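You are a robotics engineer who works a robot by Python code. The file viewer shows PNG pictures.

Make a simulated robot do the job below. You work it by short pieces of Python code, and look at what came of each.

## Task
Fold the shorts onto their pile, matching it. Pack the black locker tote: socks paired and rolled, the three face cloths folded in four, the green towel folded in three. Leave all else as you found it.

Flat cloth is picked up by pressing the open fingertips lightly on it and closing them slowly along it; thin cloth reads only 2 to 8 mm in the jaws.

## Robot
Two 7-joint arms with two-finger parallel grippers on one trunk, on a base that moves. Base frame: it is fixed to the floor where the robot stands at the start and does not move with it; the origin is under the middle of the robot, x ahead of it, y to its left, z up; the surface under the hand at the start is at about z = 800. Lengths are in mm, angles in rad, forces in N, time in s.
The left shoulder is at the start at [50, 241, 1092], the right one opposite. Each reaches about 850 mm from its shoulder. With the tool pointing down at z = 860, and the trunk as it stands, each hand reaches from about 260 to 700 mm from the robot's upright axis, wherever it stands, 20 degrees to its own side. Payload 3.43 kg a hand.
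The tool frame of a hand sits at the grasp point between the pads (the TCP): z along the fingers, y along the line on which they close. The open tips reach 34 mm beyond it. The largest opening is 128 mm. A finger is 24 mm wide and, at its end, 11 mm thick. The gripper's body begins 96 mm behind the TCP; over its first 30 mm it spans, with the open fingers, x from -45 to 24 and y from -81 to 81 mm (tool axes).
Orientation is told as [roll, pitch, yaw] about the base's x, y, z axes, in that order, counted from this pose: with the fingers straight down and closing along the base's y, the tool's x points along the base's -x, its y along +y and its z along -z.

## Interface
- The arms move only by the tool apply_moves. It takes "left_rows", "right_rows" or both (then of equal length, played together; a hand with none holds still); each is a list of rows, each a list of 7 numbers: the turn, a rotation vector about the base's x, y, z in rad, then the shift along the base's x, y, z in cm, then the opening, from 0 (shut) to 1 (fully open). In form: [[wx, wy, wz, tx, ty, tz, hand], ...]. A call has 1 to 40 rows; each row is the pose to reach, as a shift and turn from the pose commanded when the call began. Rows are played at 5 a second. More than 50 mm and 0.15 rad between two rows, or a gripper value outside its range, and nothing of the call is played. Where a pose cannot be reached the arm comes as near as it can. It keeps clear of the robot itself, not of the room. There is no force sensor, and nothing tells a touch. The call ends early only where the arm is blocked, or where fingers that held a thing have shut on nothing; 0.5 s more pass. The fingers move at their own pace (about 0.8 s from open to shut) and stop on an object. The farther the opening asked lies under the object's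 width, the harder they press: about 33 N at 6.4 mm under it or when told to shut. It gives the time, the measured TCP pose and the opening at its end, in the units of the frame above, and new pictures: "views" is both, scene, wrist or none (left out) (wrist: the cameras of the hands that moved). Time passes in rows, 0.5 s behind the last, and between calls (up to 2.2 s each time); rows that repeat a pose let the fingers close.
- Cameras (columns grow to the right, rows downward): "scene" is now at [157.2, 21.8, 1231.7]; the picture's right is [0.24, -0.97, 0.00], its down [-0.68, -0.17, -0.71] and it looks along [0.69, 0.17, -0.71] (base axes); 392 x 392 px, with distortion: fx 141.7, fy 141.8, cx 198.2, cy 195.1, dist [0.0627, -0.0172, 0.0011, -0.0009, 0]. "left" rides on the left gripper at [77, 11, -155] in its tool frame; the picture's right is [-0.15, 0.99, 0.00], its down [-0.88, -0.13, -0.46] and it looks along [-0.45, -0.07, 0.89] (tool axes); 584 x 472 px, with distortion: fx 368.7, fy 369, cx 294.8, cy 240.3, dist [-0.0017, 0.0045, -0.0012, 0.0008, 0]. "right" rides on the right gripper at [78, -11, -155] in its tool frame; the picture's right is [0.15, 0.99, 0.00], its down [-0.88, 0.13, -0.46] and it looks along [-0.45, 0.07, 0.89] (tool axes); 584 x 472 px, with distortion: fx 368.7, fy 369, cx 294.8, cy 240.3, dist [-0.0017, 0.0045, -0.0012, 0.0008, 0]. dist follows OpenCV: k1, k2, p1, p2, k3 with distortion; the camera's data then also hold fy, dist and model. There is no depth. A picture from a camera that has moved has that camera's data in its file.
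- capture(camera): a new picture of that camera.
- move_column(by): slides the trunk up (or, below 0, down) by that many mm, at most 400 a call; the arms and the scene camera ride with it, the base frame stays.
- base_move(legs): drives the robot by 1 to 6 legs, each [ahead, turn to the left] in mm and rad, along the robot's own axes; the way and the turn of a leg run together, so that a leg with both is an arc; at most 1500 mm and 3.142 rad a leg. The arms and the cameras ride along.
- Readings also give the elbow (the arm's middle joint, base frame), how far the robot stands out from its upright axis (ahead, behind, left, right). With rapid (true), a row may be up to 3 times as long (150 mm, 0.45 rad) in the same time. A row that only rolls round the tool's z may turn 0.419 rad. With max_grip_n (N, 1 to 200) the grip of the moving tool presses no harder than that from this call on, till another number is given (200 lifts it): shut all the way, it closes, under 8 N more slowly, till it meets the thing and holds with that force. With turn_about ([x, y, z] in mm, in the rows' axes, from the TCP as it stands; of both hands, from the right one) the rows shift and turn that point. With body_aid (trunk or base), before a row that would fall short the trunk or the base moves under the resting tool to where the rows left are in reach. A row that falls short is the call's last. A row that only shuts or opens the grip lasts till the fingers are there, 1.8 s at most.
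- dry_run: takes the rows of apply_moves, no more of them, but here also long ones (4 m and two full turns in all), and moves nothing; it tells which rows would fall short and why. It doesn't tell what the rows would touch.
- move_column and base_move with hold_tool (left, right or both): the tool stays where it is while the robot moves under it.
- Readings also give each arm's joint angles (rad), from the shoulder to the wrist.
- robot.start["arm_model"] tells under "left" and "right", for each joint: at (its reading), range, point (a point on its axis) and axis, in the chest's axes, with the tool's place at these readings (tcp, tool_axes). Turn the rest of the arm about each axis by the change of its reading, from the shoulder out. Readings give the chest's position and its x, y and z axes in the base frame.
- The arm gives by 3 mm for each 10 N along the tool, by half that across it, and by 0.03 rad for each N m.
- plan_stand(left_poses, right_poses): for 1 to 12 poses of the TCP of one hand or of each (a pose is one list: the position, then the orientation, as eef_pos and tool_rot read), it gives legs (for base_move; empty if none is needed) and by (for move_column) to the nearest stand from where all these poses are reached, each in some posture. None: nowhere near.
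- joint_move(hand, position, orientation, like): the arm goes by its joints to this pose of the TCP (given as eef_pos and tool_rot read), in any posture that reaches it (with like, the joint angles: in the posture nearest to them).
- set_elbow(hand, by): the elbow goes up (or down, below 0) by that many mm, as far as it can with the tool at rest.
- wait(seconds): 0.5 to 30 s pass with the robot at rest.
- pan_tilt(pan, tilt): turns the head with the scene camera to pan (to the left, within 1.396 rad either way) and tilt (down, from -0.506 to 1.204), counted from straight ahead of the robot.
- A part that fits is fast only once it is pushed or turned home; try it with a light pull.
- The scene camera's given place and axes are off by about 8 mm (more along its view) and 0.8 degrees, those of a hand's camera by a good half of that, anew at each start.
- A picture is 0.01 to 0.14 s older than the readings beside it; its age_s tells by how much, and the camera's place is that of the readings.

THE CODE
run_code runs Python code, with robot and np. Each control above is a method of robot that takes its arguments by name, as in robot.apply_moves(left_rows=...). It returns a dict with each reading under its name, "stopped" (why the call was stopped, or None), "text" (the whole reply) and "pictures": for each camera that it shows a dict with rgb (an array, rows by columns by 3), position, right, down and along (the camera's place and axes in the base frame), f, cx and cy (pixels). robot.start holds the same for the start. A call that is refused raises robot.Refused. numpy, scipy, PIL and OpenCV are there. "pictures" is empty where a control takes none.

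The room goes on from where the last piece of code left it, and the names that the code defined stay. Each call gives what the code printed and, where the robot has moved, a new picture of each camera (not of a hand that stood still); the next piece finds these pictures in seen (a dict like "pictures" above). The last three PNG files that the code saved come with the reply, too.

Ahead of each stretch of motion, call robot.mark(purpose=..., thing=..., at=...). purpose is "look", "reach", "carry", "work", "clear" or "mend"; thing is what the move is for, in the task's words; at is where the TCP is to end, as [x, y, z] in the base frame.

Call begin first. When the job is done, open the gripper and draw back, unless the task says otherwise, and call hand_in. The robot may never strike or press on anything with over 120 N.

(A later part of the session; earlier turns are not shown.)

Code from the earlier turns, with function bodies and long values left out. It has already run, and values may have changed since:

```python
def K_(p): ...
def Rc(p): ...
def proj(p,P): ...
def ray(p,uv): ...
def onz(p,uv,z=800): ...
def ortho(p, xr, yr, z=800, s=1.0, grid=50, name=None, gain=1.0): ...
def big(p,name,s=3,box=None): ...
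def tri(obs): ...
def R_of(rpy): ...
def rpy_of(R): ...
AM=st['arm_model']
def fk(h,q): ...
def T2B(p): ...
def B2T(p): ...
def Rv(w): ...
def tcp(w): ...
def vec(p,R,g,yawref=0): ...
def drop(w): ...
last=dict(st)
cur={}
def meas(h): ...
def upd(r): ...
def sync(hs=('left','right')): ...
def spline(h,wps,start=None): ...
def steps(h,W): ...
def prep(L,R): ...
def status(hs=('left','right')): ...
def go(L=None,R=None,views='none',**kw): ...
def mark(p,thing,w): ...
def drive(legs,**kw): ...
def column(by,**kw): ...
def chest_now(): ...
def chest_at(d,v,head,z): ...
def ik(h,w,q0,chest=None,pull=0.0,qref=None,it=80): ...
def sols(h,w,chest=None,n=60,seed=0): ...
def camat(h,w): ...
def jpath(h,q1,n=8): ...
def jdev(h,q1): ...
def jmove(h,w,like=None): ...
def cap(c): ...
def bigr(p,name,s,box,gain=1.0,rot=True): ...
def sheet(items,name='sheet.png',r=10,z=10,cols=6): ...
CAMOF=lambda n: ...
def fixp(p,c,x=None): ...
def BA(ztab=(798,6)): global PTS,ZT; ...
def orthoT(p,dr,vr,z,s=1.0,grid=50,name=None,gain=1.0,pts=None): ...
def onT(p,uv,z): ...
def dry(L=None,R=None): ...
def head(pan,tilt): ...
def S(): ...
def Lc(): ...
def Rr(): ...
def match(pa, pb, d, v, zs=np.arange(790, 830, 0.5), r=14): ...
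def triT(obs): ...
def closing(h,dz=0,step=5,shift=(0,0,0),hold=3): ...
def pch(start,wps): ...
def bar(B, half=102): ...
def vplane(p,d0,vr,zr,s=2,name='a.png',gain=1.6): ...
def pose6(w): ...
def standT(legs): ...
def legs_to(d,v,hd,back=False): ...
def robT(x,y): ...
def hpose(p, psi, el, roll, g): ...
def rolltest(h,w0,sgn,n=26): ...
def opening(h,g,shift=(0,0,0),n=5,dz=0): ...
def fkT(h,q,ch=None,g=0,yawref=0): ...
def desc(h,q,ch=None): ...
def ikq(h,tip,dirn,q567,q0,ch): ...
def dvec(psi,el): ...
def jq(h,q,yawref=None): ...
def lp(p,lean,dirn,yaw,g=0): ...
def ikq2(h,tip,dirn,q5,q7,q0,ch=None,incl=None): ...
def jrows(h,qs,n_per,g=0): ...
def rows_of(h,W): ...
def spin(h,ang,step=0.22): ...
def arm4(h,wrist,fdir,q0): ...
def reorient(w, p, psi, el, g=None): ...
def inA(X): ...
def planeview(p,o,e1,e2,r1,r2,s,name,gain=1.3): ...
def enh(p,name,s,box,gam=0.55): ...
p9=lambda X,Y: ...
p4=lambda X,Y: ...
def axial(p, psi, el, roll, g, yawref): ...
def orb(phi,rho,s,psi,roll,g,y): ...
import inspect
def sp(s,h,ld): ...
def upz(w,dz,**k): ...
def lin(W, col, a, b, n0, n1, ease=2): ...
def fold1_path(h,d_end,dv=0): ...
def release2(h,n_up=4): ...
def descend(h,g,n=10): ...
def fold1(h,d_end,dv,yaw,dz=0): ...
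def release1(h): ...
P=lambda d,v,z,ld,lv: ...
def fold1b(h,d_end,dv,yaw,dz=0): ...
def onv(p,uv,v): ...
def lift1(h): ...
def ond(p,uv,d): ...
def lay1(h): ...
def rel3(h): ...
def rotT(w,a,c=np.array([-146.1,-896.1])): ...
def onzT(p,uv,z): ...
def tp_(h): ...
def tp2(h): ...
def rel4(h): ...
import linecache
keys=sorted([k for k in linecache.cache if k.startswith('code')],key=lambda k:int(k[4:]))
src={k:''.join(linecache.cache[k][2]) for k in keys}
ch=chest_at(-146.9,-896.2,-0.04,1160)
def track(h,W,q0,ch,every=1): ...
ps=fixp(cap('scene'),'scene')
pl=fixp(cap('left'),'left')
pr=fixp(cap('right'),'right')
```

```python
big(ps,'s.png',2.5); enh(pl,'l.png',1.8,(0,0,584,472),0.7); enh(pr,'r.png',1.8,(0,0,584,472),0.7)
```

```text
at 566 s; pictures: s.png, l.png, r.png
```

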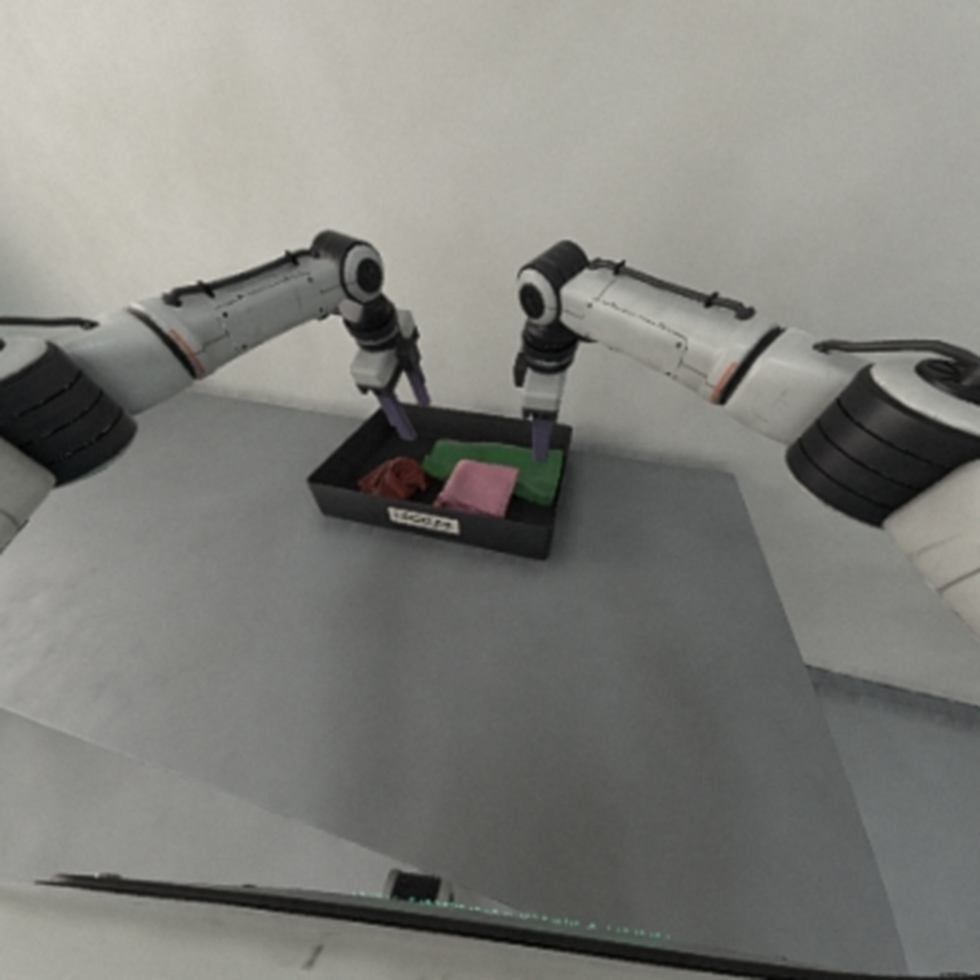

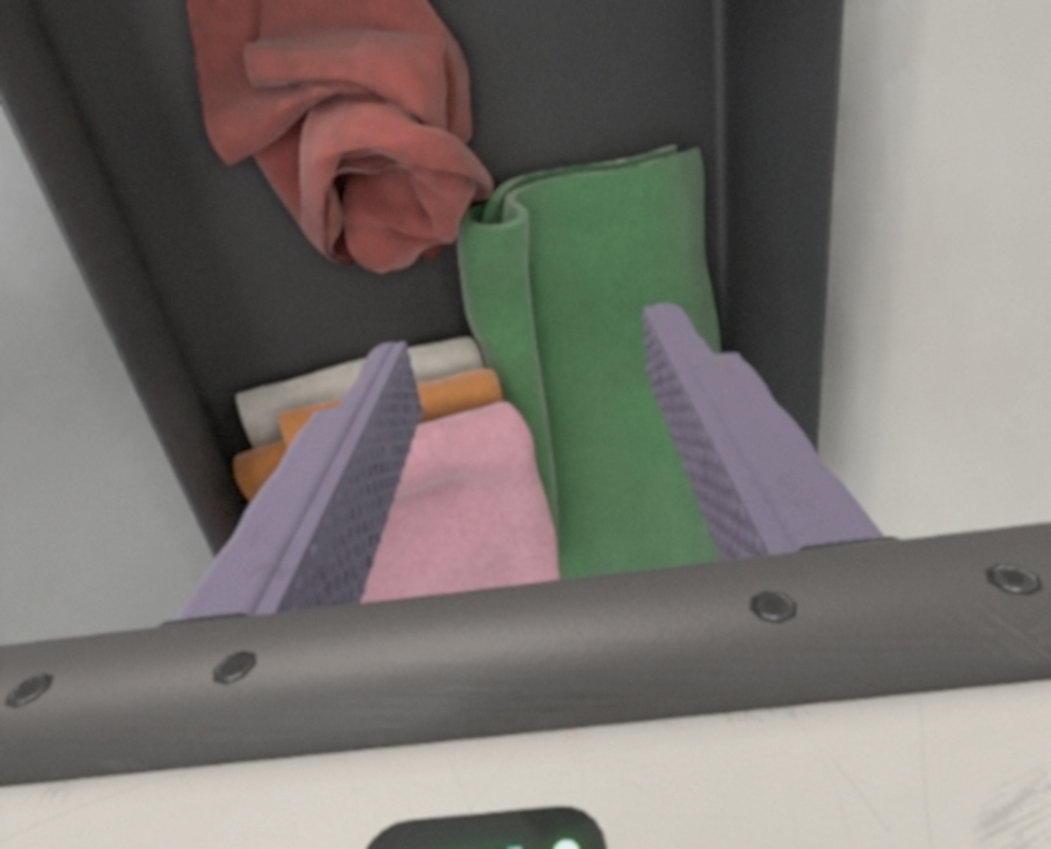

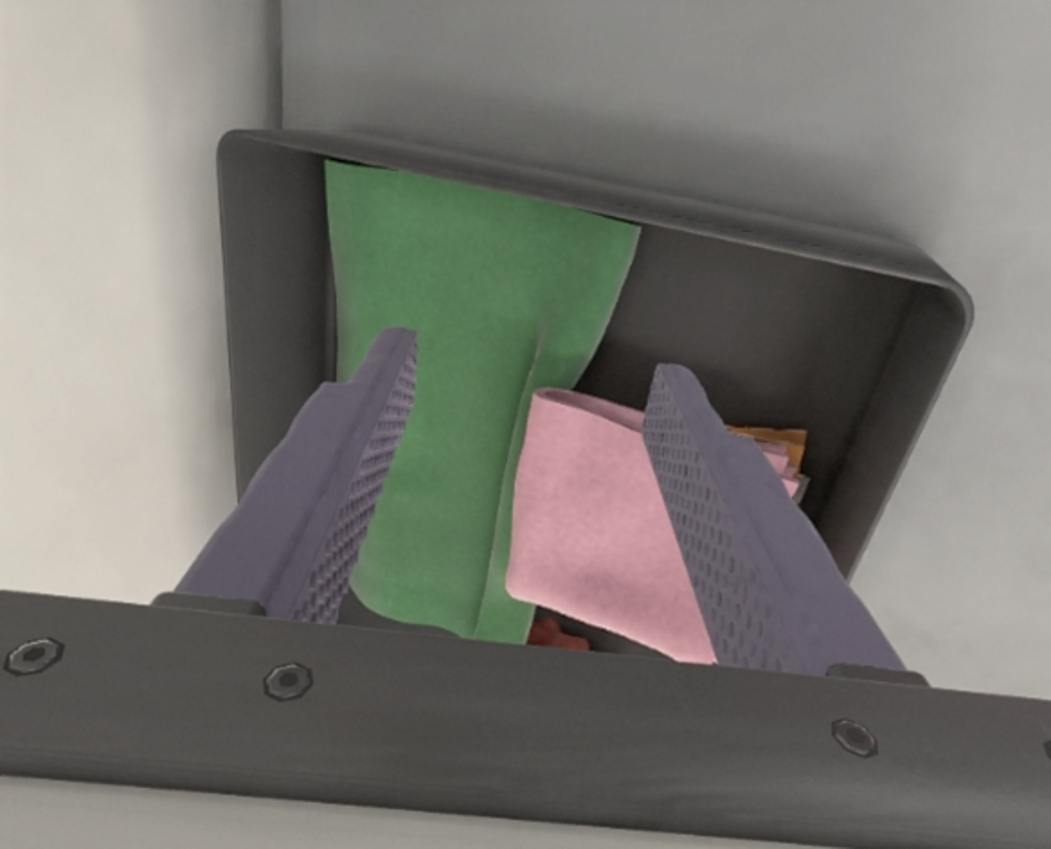

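```python
print(np.array(AM['right']['range']).round(2).tolist())
wg=np.array([483,-455,808,0.08,0.12,-1.571,46])
mark('mend','the socks',wg)
r=drive([[0,-0.21]],hold_tool='left')
wa=np.array([478,-468,900,0.10,0.12,-1.571,50])
L=spline('left',[(5,[500,-520,955,0.24,0.06,-1.571,60]),(11,wa)])
wr=np.array([400,-985,1000,0.25,0.35,1.2,85])
print(cur['right'])
if dry(L):
    r=go(L)
```

```text
[[-1.15, 2.97], [-0.4, 2.57], [-2.57, 2.57], [0.03, 2.51], [-2.86, 2.86], [-2.01, 2.01], [-3.0, 3.0]]
left meas [ 515.47 -581.36  973.77    0.35   -0.     -1.57   70.7 ] err [0. 0. 0.] q [1.648, 0.799, -1.485, 1.244, 1.414, -1.41, -1.08]
right meas [ 516.19 -960.06  970.65    0.34   -0.07    1.36   70.1 ] err [0. 0. 0.] q [1.653, 0.021, -1.496, 0.852, 1.288, -1.494, -0.574]
t 568.3 base [-146.88 -896.26 1163.2 ] head -0.043
[ 516.19 -960.06  970.65    0.34   -0.07    1.36   70.  ]
{'left': (16.8, 0.034)} 11 every row is in reach
left meas [ 478.11 -468.37  899.52    0.1     0.12   -1.57   50.2 ] err [ 0.11 -0.37 -0.48] q [1.557, 0.794, -1.529, 0.955, 1.403, -1.518, -1.361]
t 570.8 base [-146.78 -896.26 1163.2 ] head -0.043
at 571 s; pictures: scene, right, left
```

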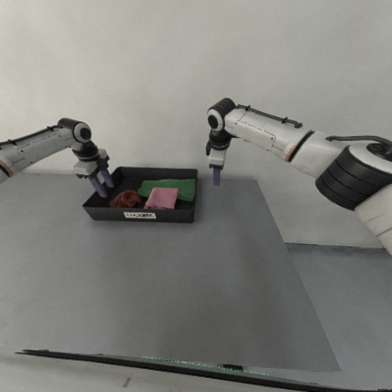

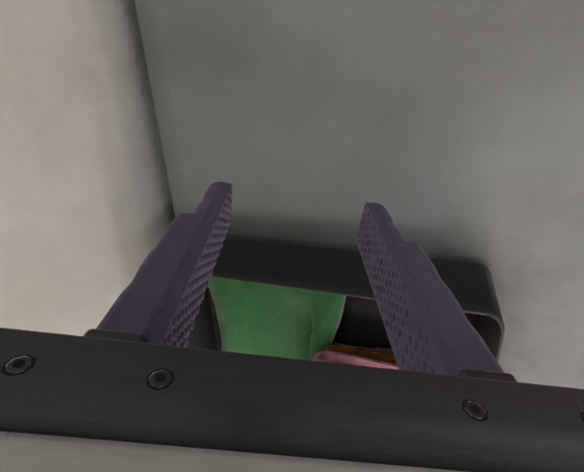

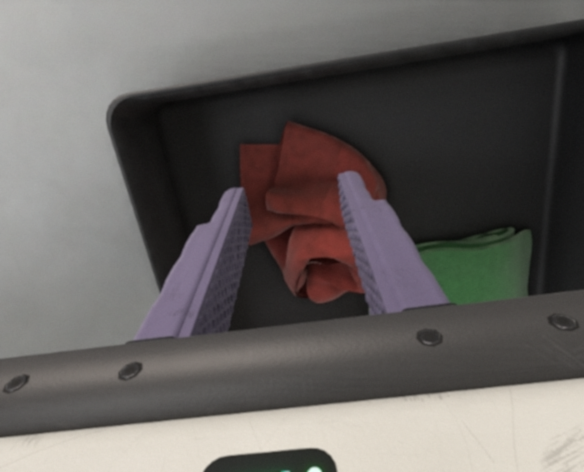

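```python
pl2=Lc()
enh(pl2,'l.png',5,(210,100,410,310),0.6)
enh(pl,'l0.png',5,(90,0,290,170),0.6)
a=orthoT(pl2,(400,600),(-600,-400),810,4,grid=20,name='o.png',gain=1.8,pts=[[460,-455],[506,-455]])
```

```text
at 571 s; pictures: l.png, l0.png, o.png
```

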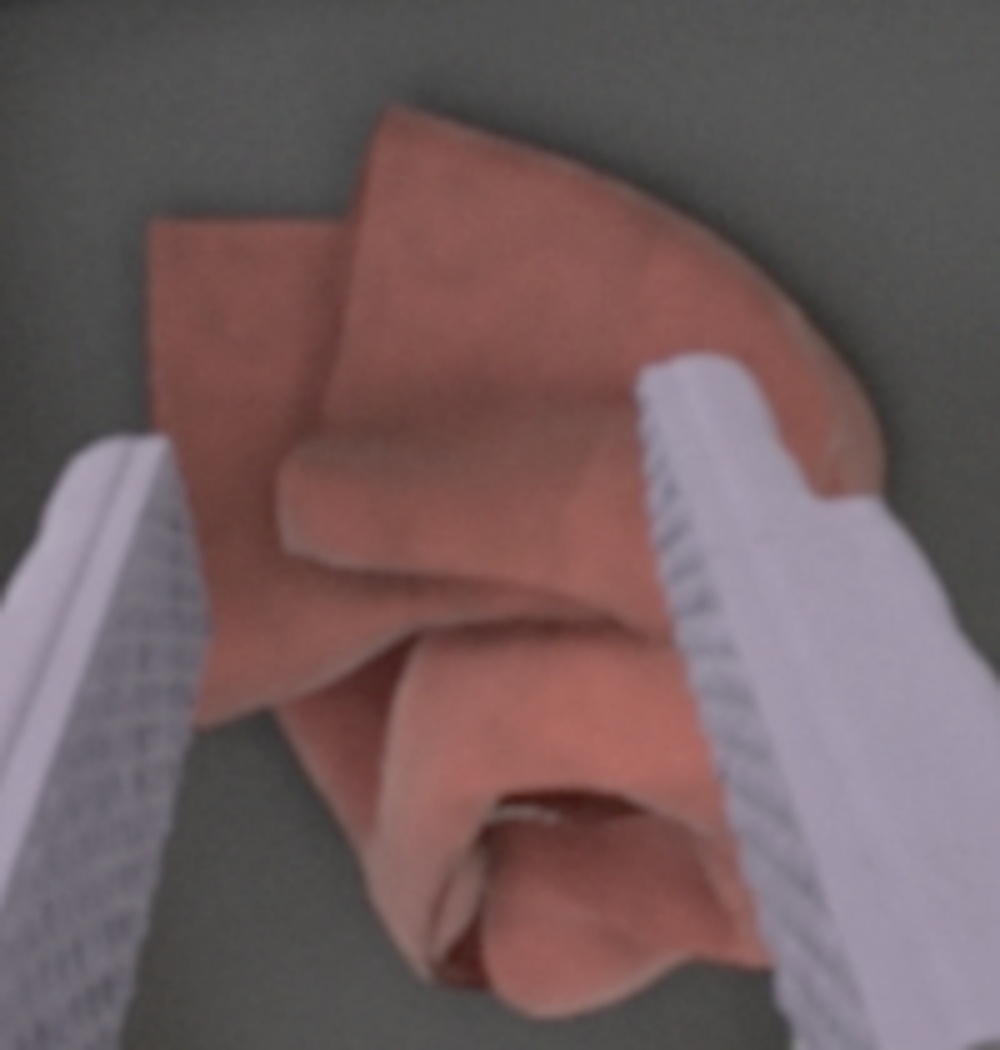

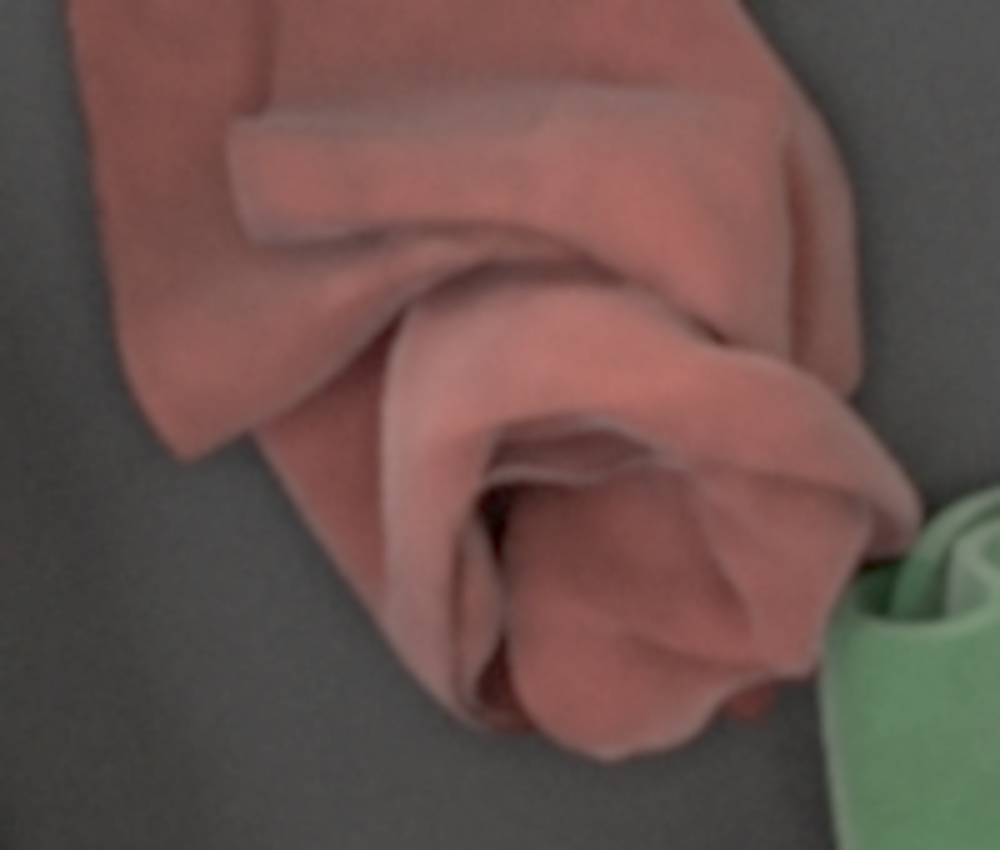

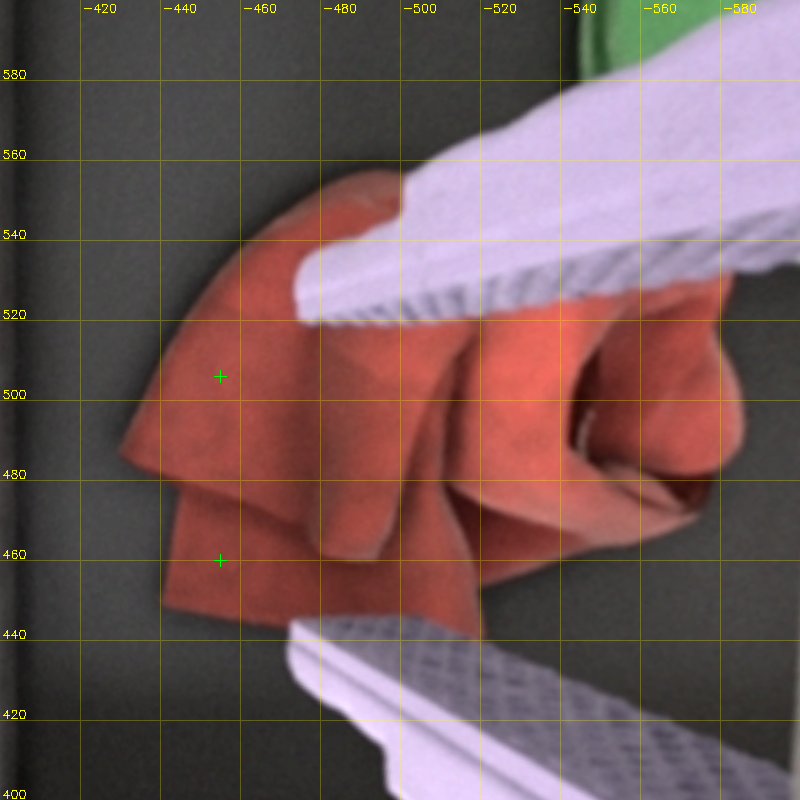

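```python
sync(['left'])
wg=np.array([484,-459,807,0.08,0.10,-1.571,48])
L=descend('left',wg,9)
if dry(L):
    r=go(L)
    enh(fixp(cap('left'),'left'),'l.png',4,(180,80,420,330),0.6)
```

```text
{'left': (18.1, 0.009)} 9 every row is in reach
left meas [ 483.56 -458.7   809.48    0.08    0.1    -1.57   47.4 ] err [-0.44  0.3   2.48] q [1.412, 0.717, -1.56, 0.761, 1.449, -1.347, -1.464]
t 572.9 base [-147.29 -896.33 1161.8 ] head -0.043
at 573 s; pictures: scene, left, l.png
```

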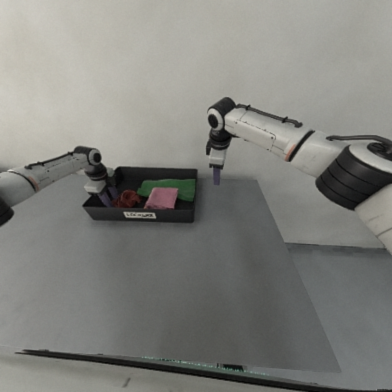

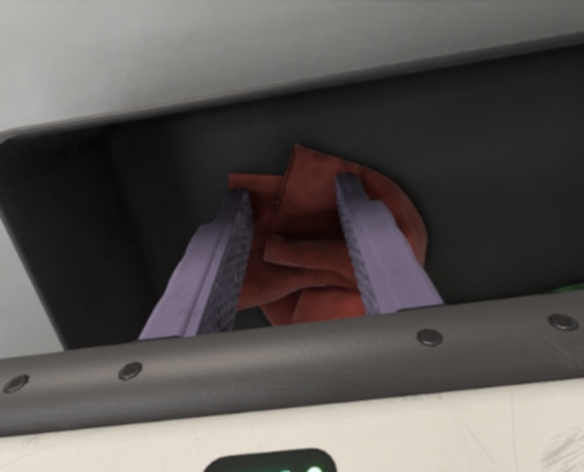

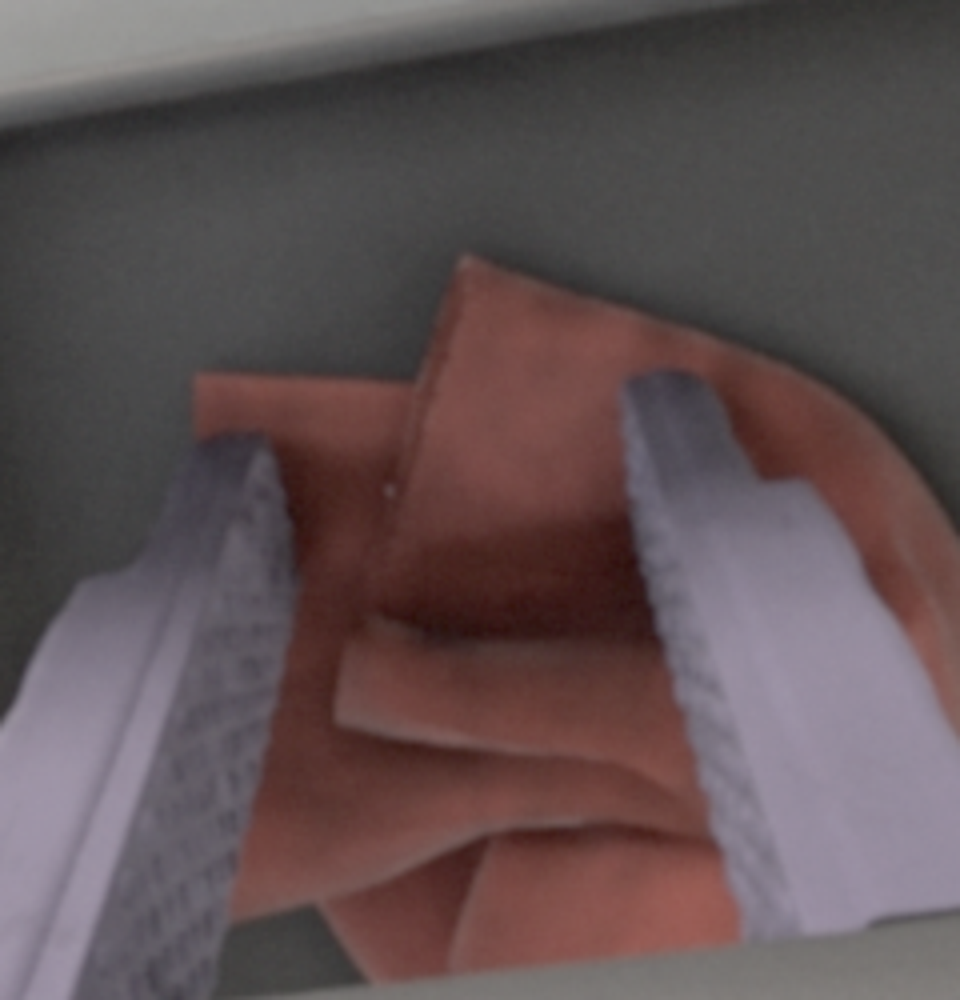

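```python
L=closing('left',0,step=5)
L[:,3]=0.105; L[:,2]=806.8
L[-4:,2]=807.5
if dry(L):
    r=go(L)
    enh(fixp(cap('left'),'left'),'l.png',4,(180,80,420,330),0.6)
```

```text
{'left': (0.9, 0.025)} 11 every row is in reach
left meas [ 483.69 -459.    808.65    0.11    0.09   -1.57    4.7 ] err [-0.31 -0.    1.15] q [1.403, 0.756, -1.555, 0.829, 1.438, -1.319, -1.433]
t 581.8 base [-147.08 -896.24 1161.8 ] head -0.043
at 582 s; pictures: scene, left, l.png
```

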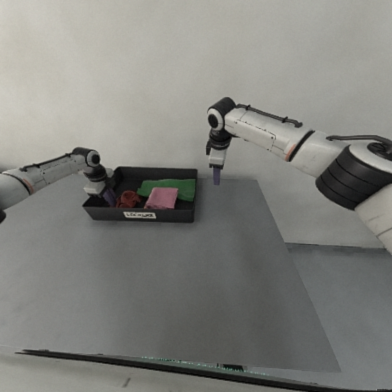

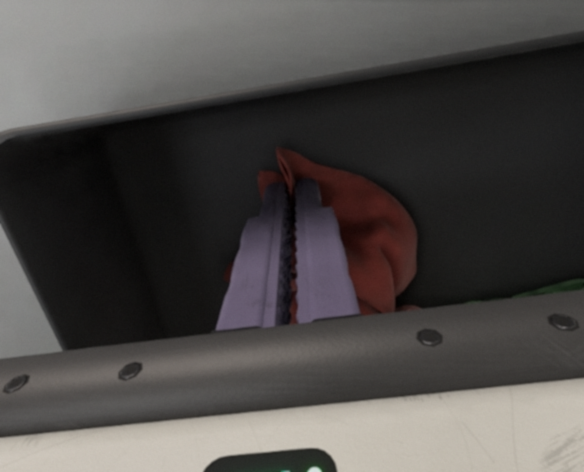

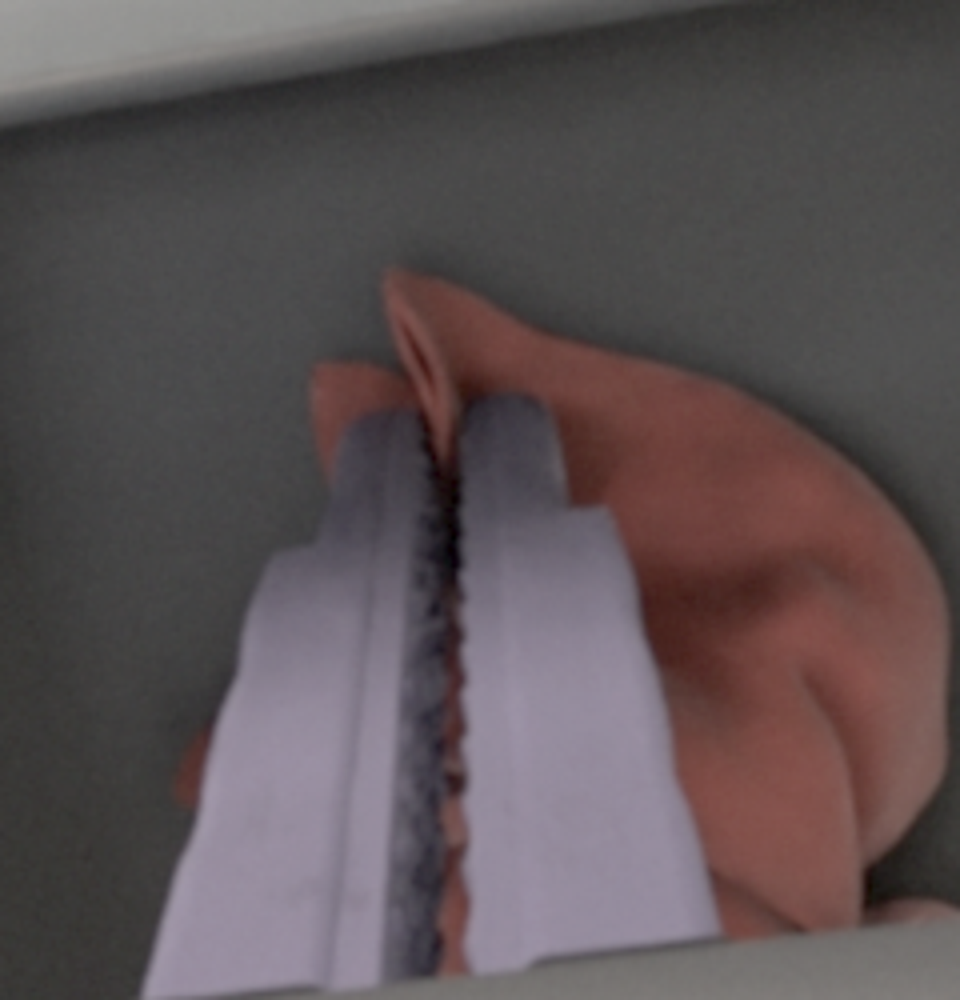

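```python
w=upz(cur['left'],32); w[0]+=4
L=spline('left',[(5,w)])
if dry(L):
    r=go(L)
    enh(fixp(cap('left'),'left'),'l.png',4,(180,80,420,330),0.6)
    enh(fixp(cap('scene'),'scene'),'s.png',10,(80,160,170,230),0.6)
```

```text
{'left': (9.5, 0.0)} 5 every row is in reach
left meas [ 487.84 -458.45  840.26    0.11    0.1    -1.57    4.7 ] err [-0.16  0.55  0.76] q [1.456, 0.756, -1.538, 0.829, 1.431, -1.384, -1.442]
t 583.2 base [-146.87 -896.16 1161.7 ] head -0.043
at 583 s; pictures: scene, left, l.png, s.png
```

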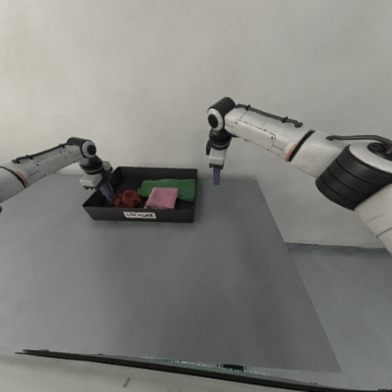

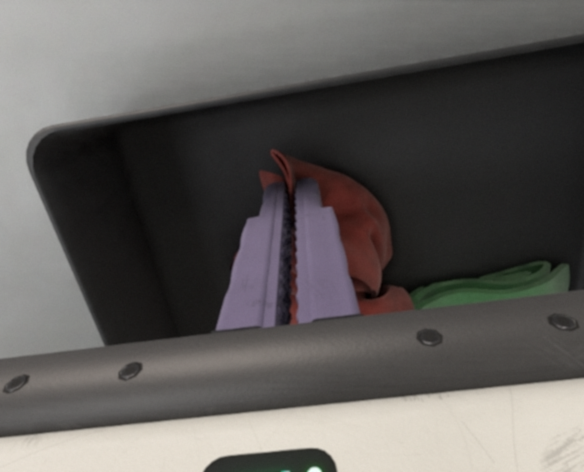

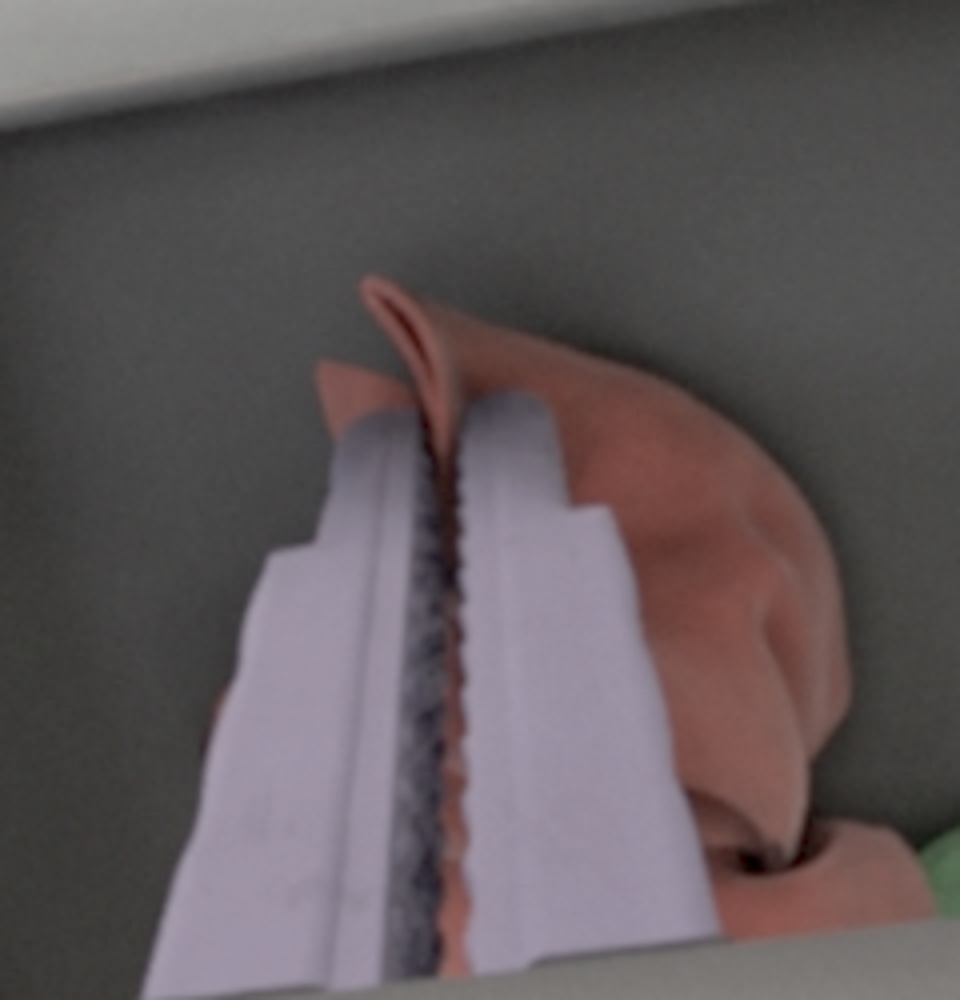

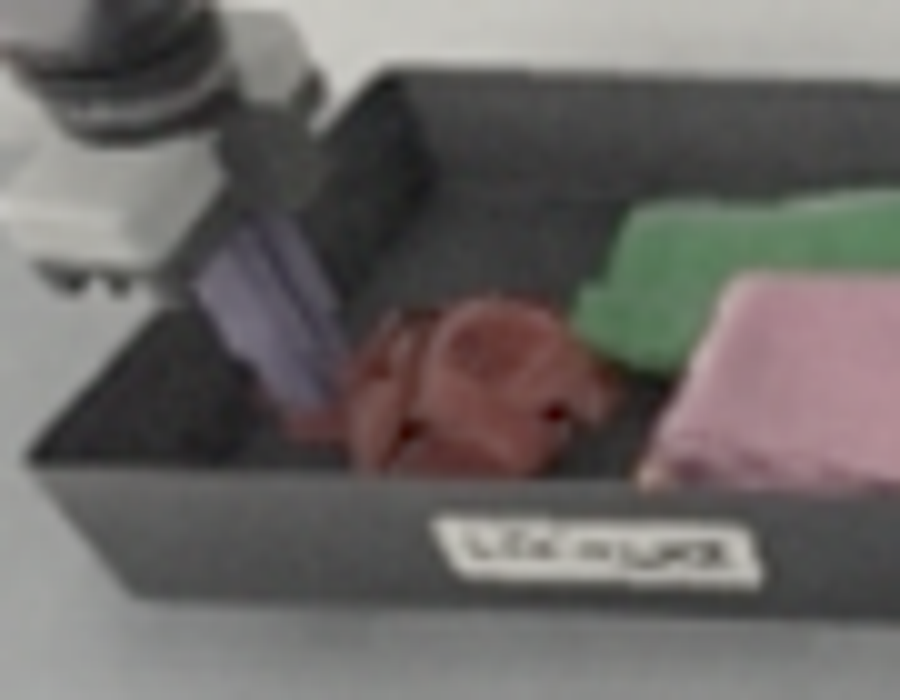

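```python
sync()
L=spline('left',[(8,[494,-462,950,0.22,0.08,-1.571,0]),(16,[492,-472,1100,0.55,0.03,-1.571,0]),(24,[480,-490,1240,0.9,0.0,-1.571,0])])
if dry(L):
    r=go(L)
    enh(fixp(cap('scene'),'scene'),'s.png',4,(20,20,220,250),0.7)
```

```text
{'left': (22.5, 0.058)} 24 every row is in reach
left meas [ 479.86 -490.13 1239.93    0.89    0.     -1.57    4.7 ] err [-0.14 -0.13 -0.07] q [1.955, 1.148, -1.264, 1.553, 1.337, -1.421, -1.15]
t 588.6 base [-146.86 -896.06 1163.3 ] head -0.043
at 589 s; pictures: scene, left, s.png
```

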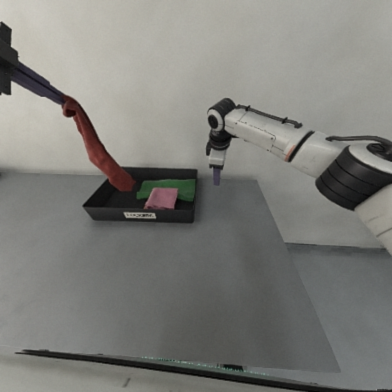

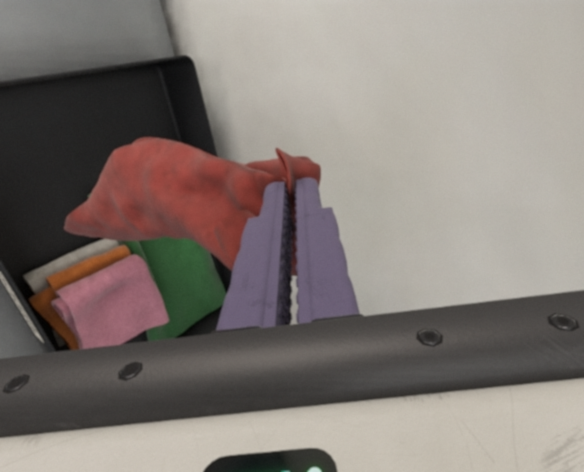

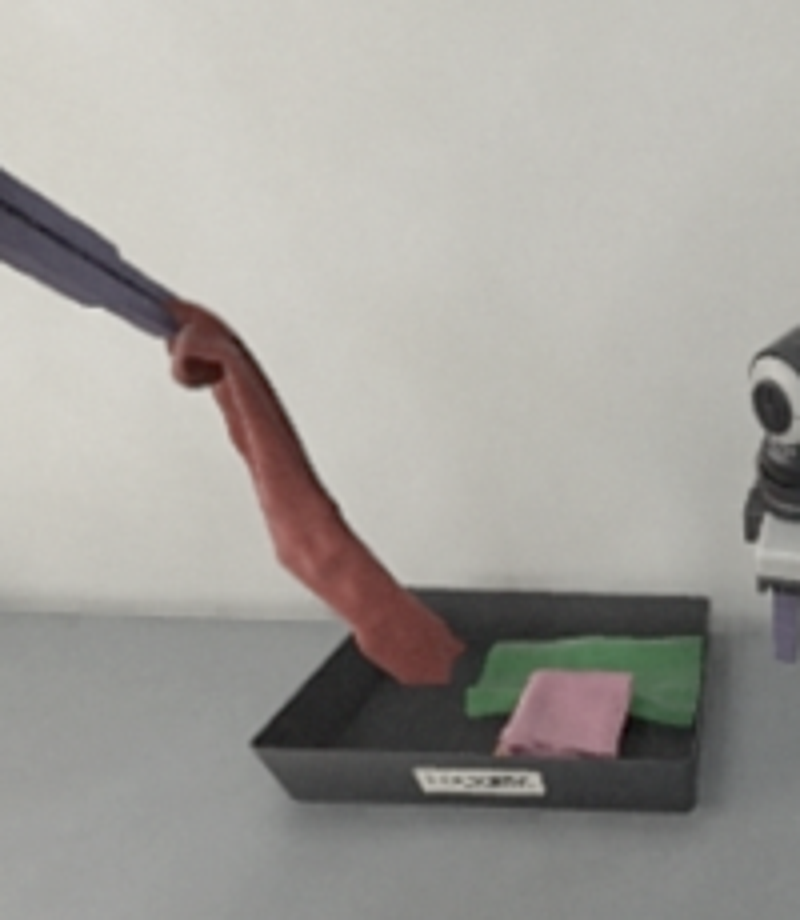

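```python
ps=S(); pl=Lc()
enh(ps,'s.png',9,(55,85,150,200),0.6)
enh(pl,'l.png',3.4,(50,110,340,300),0.7)
print(triT([(ps,[90.5,160]),(pl,[66,222])]))
for dd in (440,480,520,560): print(dd,ond(ps,[[130,188]],dd) if 'ond' in globals() else None)
```

```text
(array([ 424.01, -508.92, 1071.6 ]), [array([-2.2,  1.8]), array([13.4,  3.4])])
440 [ 440.   -600.74  948.39]
480 [ 480.   -573.36  914.34]
520 [ 520.   -545.97  880.28]
560 [ 560.   -518.59  846.23]
at 589 s; pictures: s.png, l.png
```

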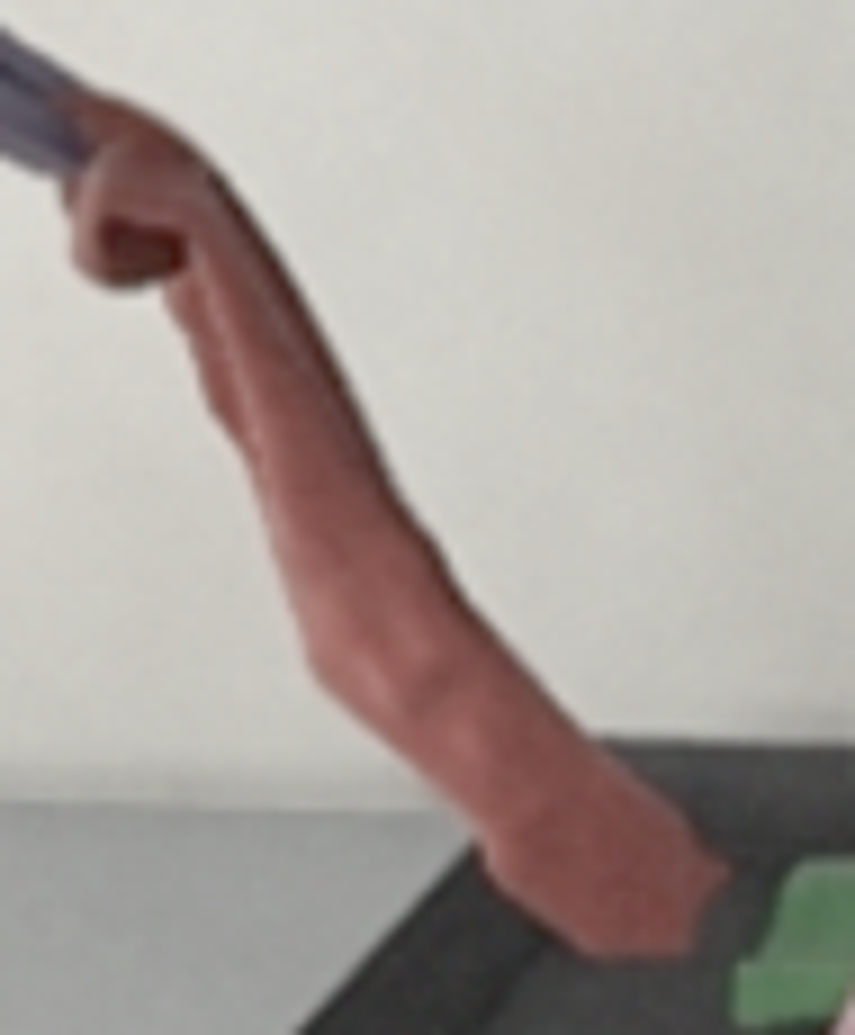

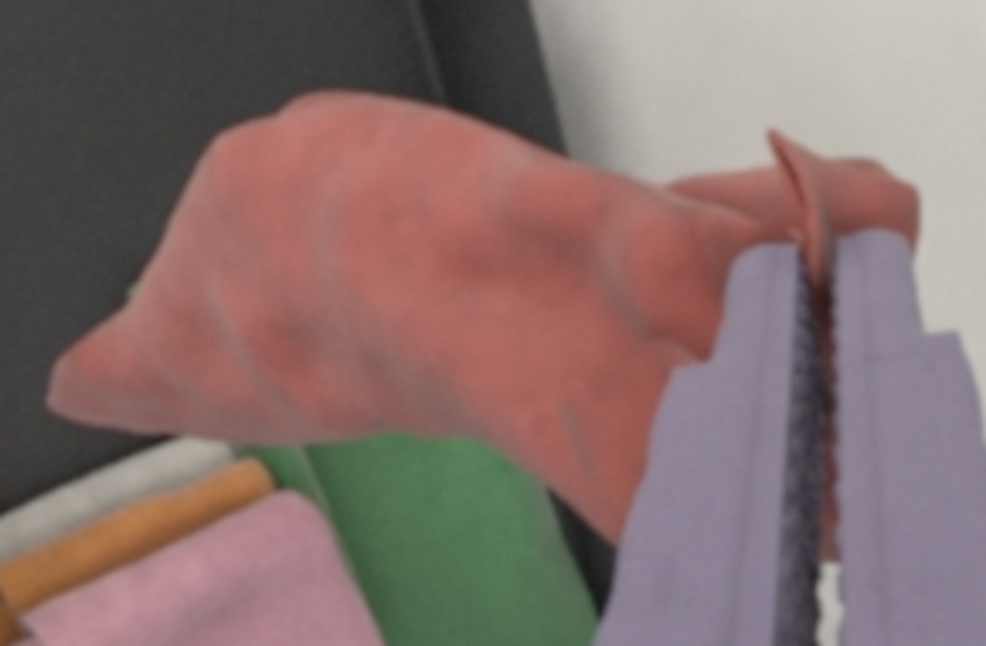

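```python
print('heel',triT([(ps,[90.2,159.5]),(pl,[143,138])]))
print('sole',triT([(ps,[108.5,180]),(pl,[112,152])]))
for s_ in ([135.5,181.5],[131.5,190.5],[121,191]):
    for l_ in ([65,227],[66,217],[88,198]): print(s_,l_,triT([(ps,s_),(pl,l_)]))
def seqR(P0,psi):
    y=cur['right'][5]; W=[]
    for p,el,roll in [([P0[0],P0[1]-60,1040],-0.6,-1.571),([P0[0],P0[1],1000],-0.6,-1.571),([P0[0],P0[1],1100],-0.2,-1.571),([P0[0],P0[1],1170],0.25,-1.571),
                      ([P0[0],P0[1],1170],0.45,-0.8),([P0[0],P0[1],1170],0.6,0),([P0[0],P0[1],1150],0.3,0.6),([P0[0],P0[1],1130],0.05,0.9),([P0[0],P0[1],1110],0.05,1.5),([P0[0],P0[1],1100],0.05,2.0),([P0[0],P0[1],1100],0.05,2.5)]:
        w=axial(p,psi,el,roll,0,y); y=w[5]; W.append(w)
    return np.array(W)
for P0,psi in (((300,-850),1.35),((340,-820),1.15),((300,-900),1.45)):
    W=seqR(P0,psi); print(P0,psi,robot.dry_run(right_rows=rows_of('right',W))['text'][:500])
    Wd=spline('right',[(8*(i+1),w) for i,w in enumerate(W)])
    T=track('right',Wd,last['right_joint angles'],chest_now())
    print(T[7::8].round(2))
```

```text
heel (array([ 501.14, -460.72, 1044.3 ]), [array([ 1.7, -1.8]), array([-10.9,  -3.5])])
sole (array([ 514.06, -480.47,  939.5 ]), [array([ 1.8, -1.9]), array([-11. ,  -3.2])])
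[135.5, 181.5] [65, 227] (array([ 477.97, -575.17,  923.8 ]), [array([-6. ,  5.1]), array([31.3, 10.1])])
[135.5, 181.5] [66, 217] (array([ 486.32, -568.39,  916.3 ]), [array([-6.2,  5.2]), array([32.1, 10.9])])
[135.5, 181.5] [88, 198] (array([ 518.23, -556.51,  896.7 ]), [array([-4.6,  4.1]), array([23.9,  8.4])])
[131.5, 190.5] [65, 227] (array([ 470.31, -567.86,  895.4 ]), [array([-2.2,  2.1]), array([12.3,  3.2])])
[131.5, 190.5] [66, 217] (array([ 479.19, -560.62,  886.6 ]), [array([-2.4,  2.2]), array([13.1,  3.6])])
[131.5, 190.5] [88, 198] (array([ 510.87, -547.92,  866.5 ]), [array([-0.9,  0.9]), array([5.2, 1.5])])
[121, 191] [65, 227] (array([ 452.02, -550.1 ,  921.2 ]), [array([ 0.3, -0.2]), array([-1.5, -0.3])])
[121, 191] [66, 217] (array([ 459.99, -542.99,  913.3 ]), [array([ 0.1, -0.1]), array([-0.6, -0.1])])
[121, 191] [88, 198] (array([ 487.63, -530.58,  897.4 ]), [array([ 1.4, -1.5]), array([-8.4, -2. ])])
(300, -850) 1.35 every row is in reach
[[   1.2     0.82   -1.02    2.01    1.74   -0.99   -0.33    0.      0.   1092.13]
 [   1.17    0.67   -1.13    1.99    1.53   -0.9    -0.21    0.      0.   1072.39]
 [   1.01    0.74   -0.93    2.05    1.76   -0.64   -0.43    0.      0.   1046.29]
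 [   0.67    0.57   -0.66    2.03    2.05   -0.5    -0.91    0.      0.    962.36]
 [   0.53    0.46   -0.63    1.95    2.4    -0.5    -0.62    0.      0.    927.42]
 [   0.49    0.4    -0.68    1.87    2.74   -0.55   -0.22    0.      0.    915.1 ]
 [   0.81    0.72   -0.96    1.99    2.83   -0.34    0.52    0.01    0.   1003.64]
 [   1.24    0.87   -1.33    2.04    2.83   -0.25    1.02    0.01    0.   1096.79]
 [   1.16    0.86   -1.31    2.03    2.83   -0.26    1.56    0.01    0.   1082.1 ]
 [   1.13    0.85   -1.3     2.02    2.83   -0.27    2.04    0.      0.   1074.89]
 [   1.13    0.85   -1.3     2.02    2.83   -0.27    2.54    0.      0.   1074.91]]
(340, -820) 1.15 every row is in reach
[[   1.27    0.71   -1.11    2.01    1.44   -0.93    0.03    0.      0.   1097.77]
 [   1.22    0.55   -1.2     1.95    1.22   -0.88    0.16    0.      0.   1076.35]
 [   1.1     0.65   -1.06    2.06    1.18   -0.56    0.14    0.      0.   1054.13]
 [   0.91    0.61   -1.01    2.03    1.11   -0.09    0.04    0.      0.   1010.92]
 [   1.04    0.63   -1.32    1.94    1.28    0.37    0.63    0.      0.   1035.18]
 [   1.1     0.57   -1.48    1.84    1.25    0.66    1.45    0.      0.   1042.14]
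 [   1.24    0.7    -1.5     2.      1.57    0.34    1.87    0.      0.   1083.01]
 [   1.5     0.75   -1.65    2.06    2.2     0.19    1.74    0.      0.   1145.69]
 [   1.32    0.75   -1.51    2.05    2.39    0.12    2.04    0.      0.   1104.36]
 [   1.23    0.74   -1.43    2.04    2.6     0.09    2.27    0.      0.   1083.98]
 [   1.2     0.74   -1.4     2.04    2.83    0.08    2.52    0.      0.   1077.68]]
(300, -900) 1.45 every row is in reach
[[   1.16    0.91   -0.95    1.92    1.97   -1.1    -0.63    0.      0.   1093.02]
 [   1.13    0.78   -1.06    1.93    1.79   -0.98   -0.53    0.      0.   1073.26]
 [   0.95    0.82   -0.82    1.95    2.1    -0.82   -0.77    0.      0.   1046.14]
 [   0.66    0.65   -0.56    1.93    2.36   -0.72   -1.12    0.      0.    973.17]
 [   0.58    0.6    -0.61    1.87    2.68   -0.69   -0.73    0.      0.    952.32]
 [   0.52    0.51   -0.62    1.81    2.83   -0.74   -0.15    0.01    0.    931.65]
 [   0.77    0.79   -0.84    1.9     2.83   -0.62    0.6     0.      0.   1007.34]
 [   1.09    0.93   -1.12    1.94    2.76   -0.57    1.09    0.      0.   1078.47]
 [   1.08    0.94   -1.18    1.92    2.83   -0.57    1.58    0.01    0.   1076.52]
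 [   1.05    0.93   -1.17    1.92    2.83   -0.58    2.05    0.01    0.   1071.21]
 [   1.05    0.93   -1.17    1.92    2.83   -0.58    2.55    0.01    0.   1071.23]]
at 590 s; pictures: scene
```

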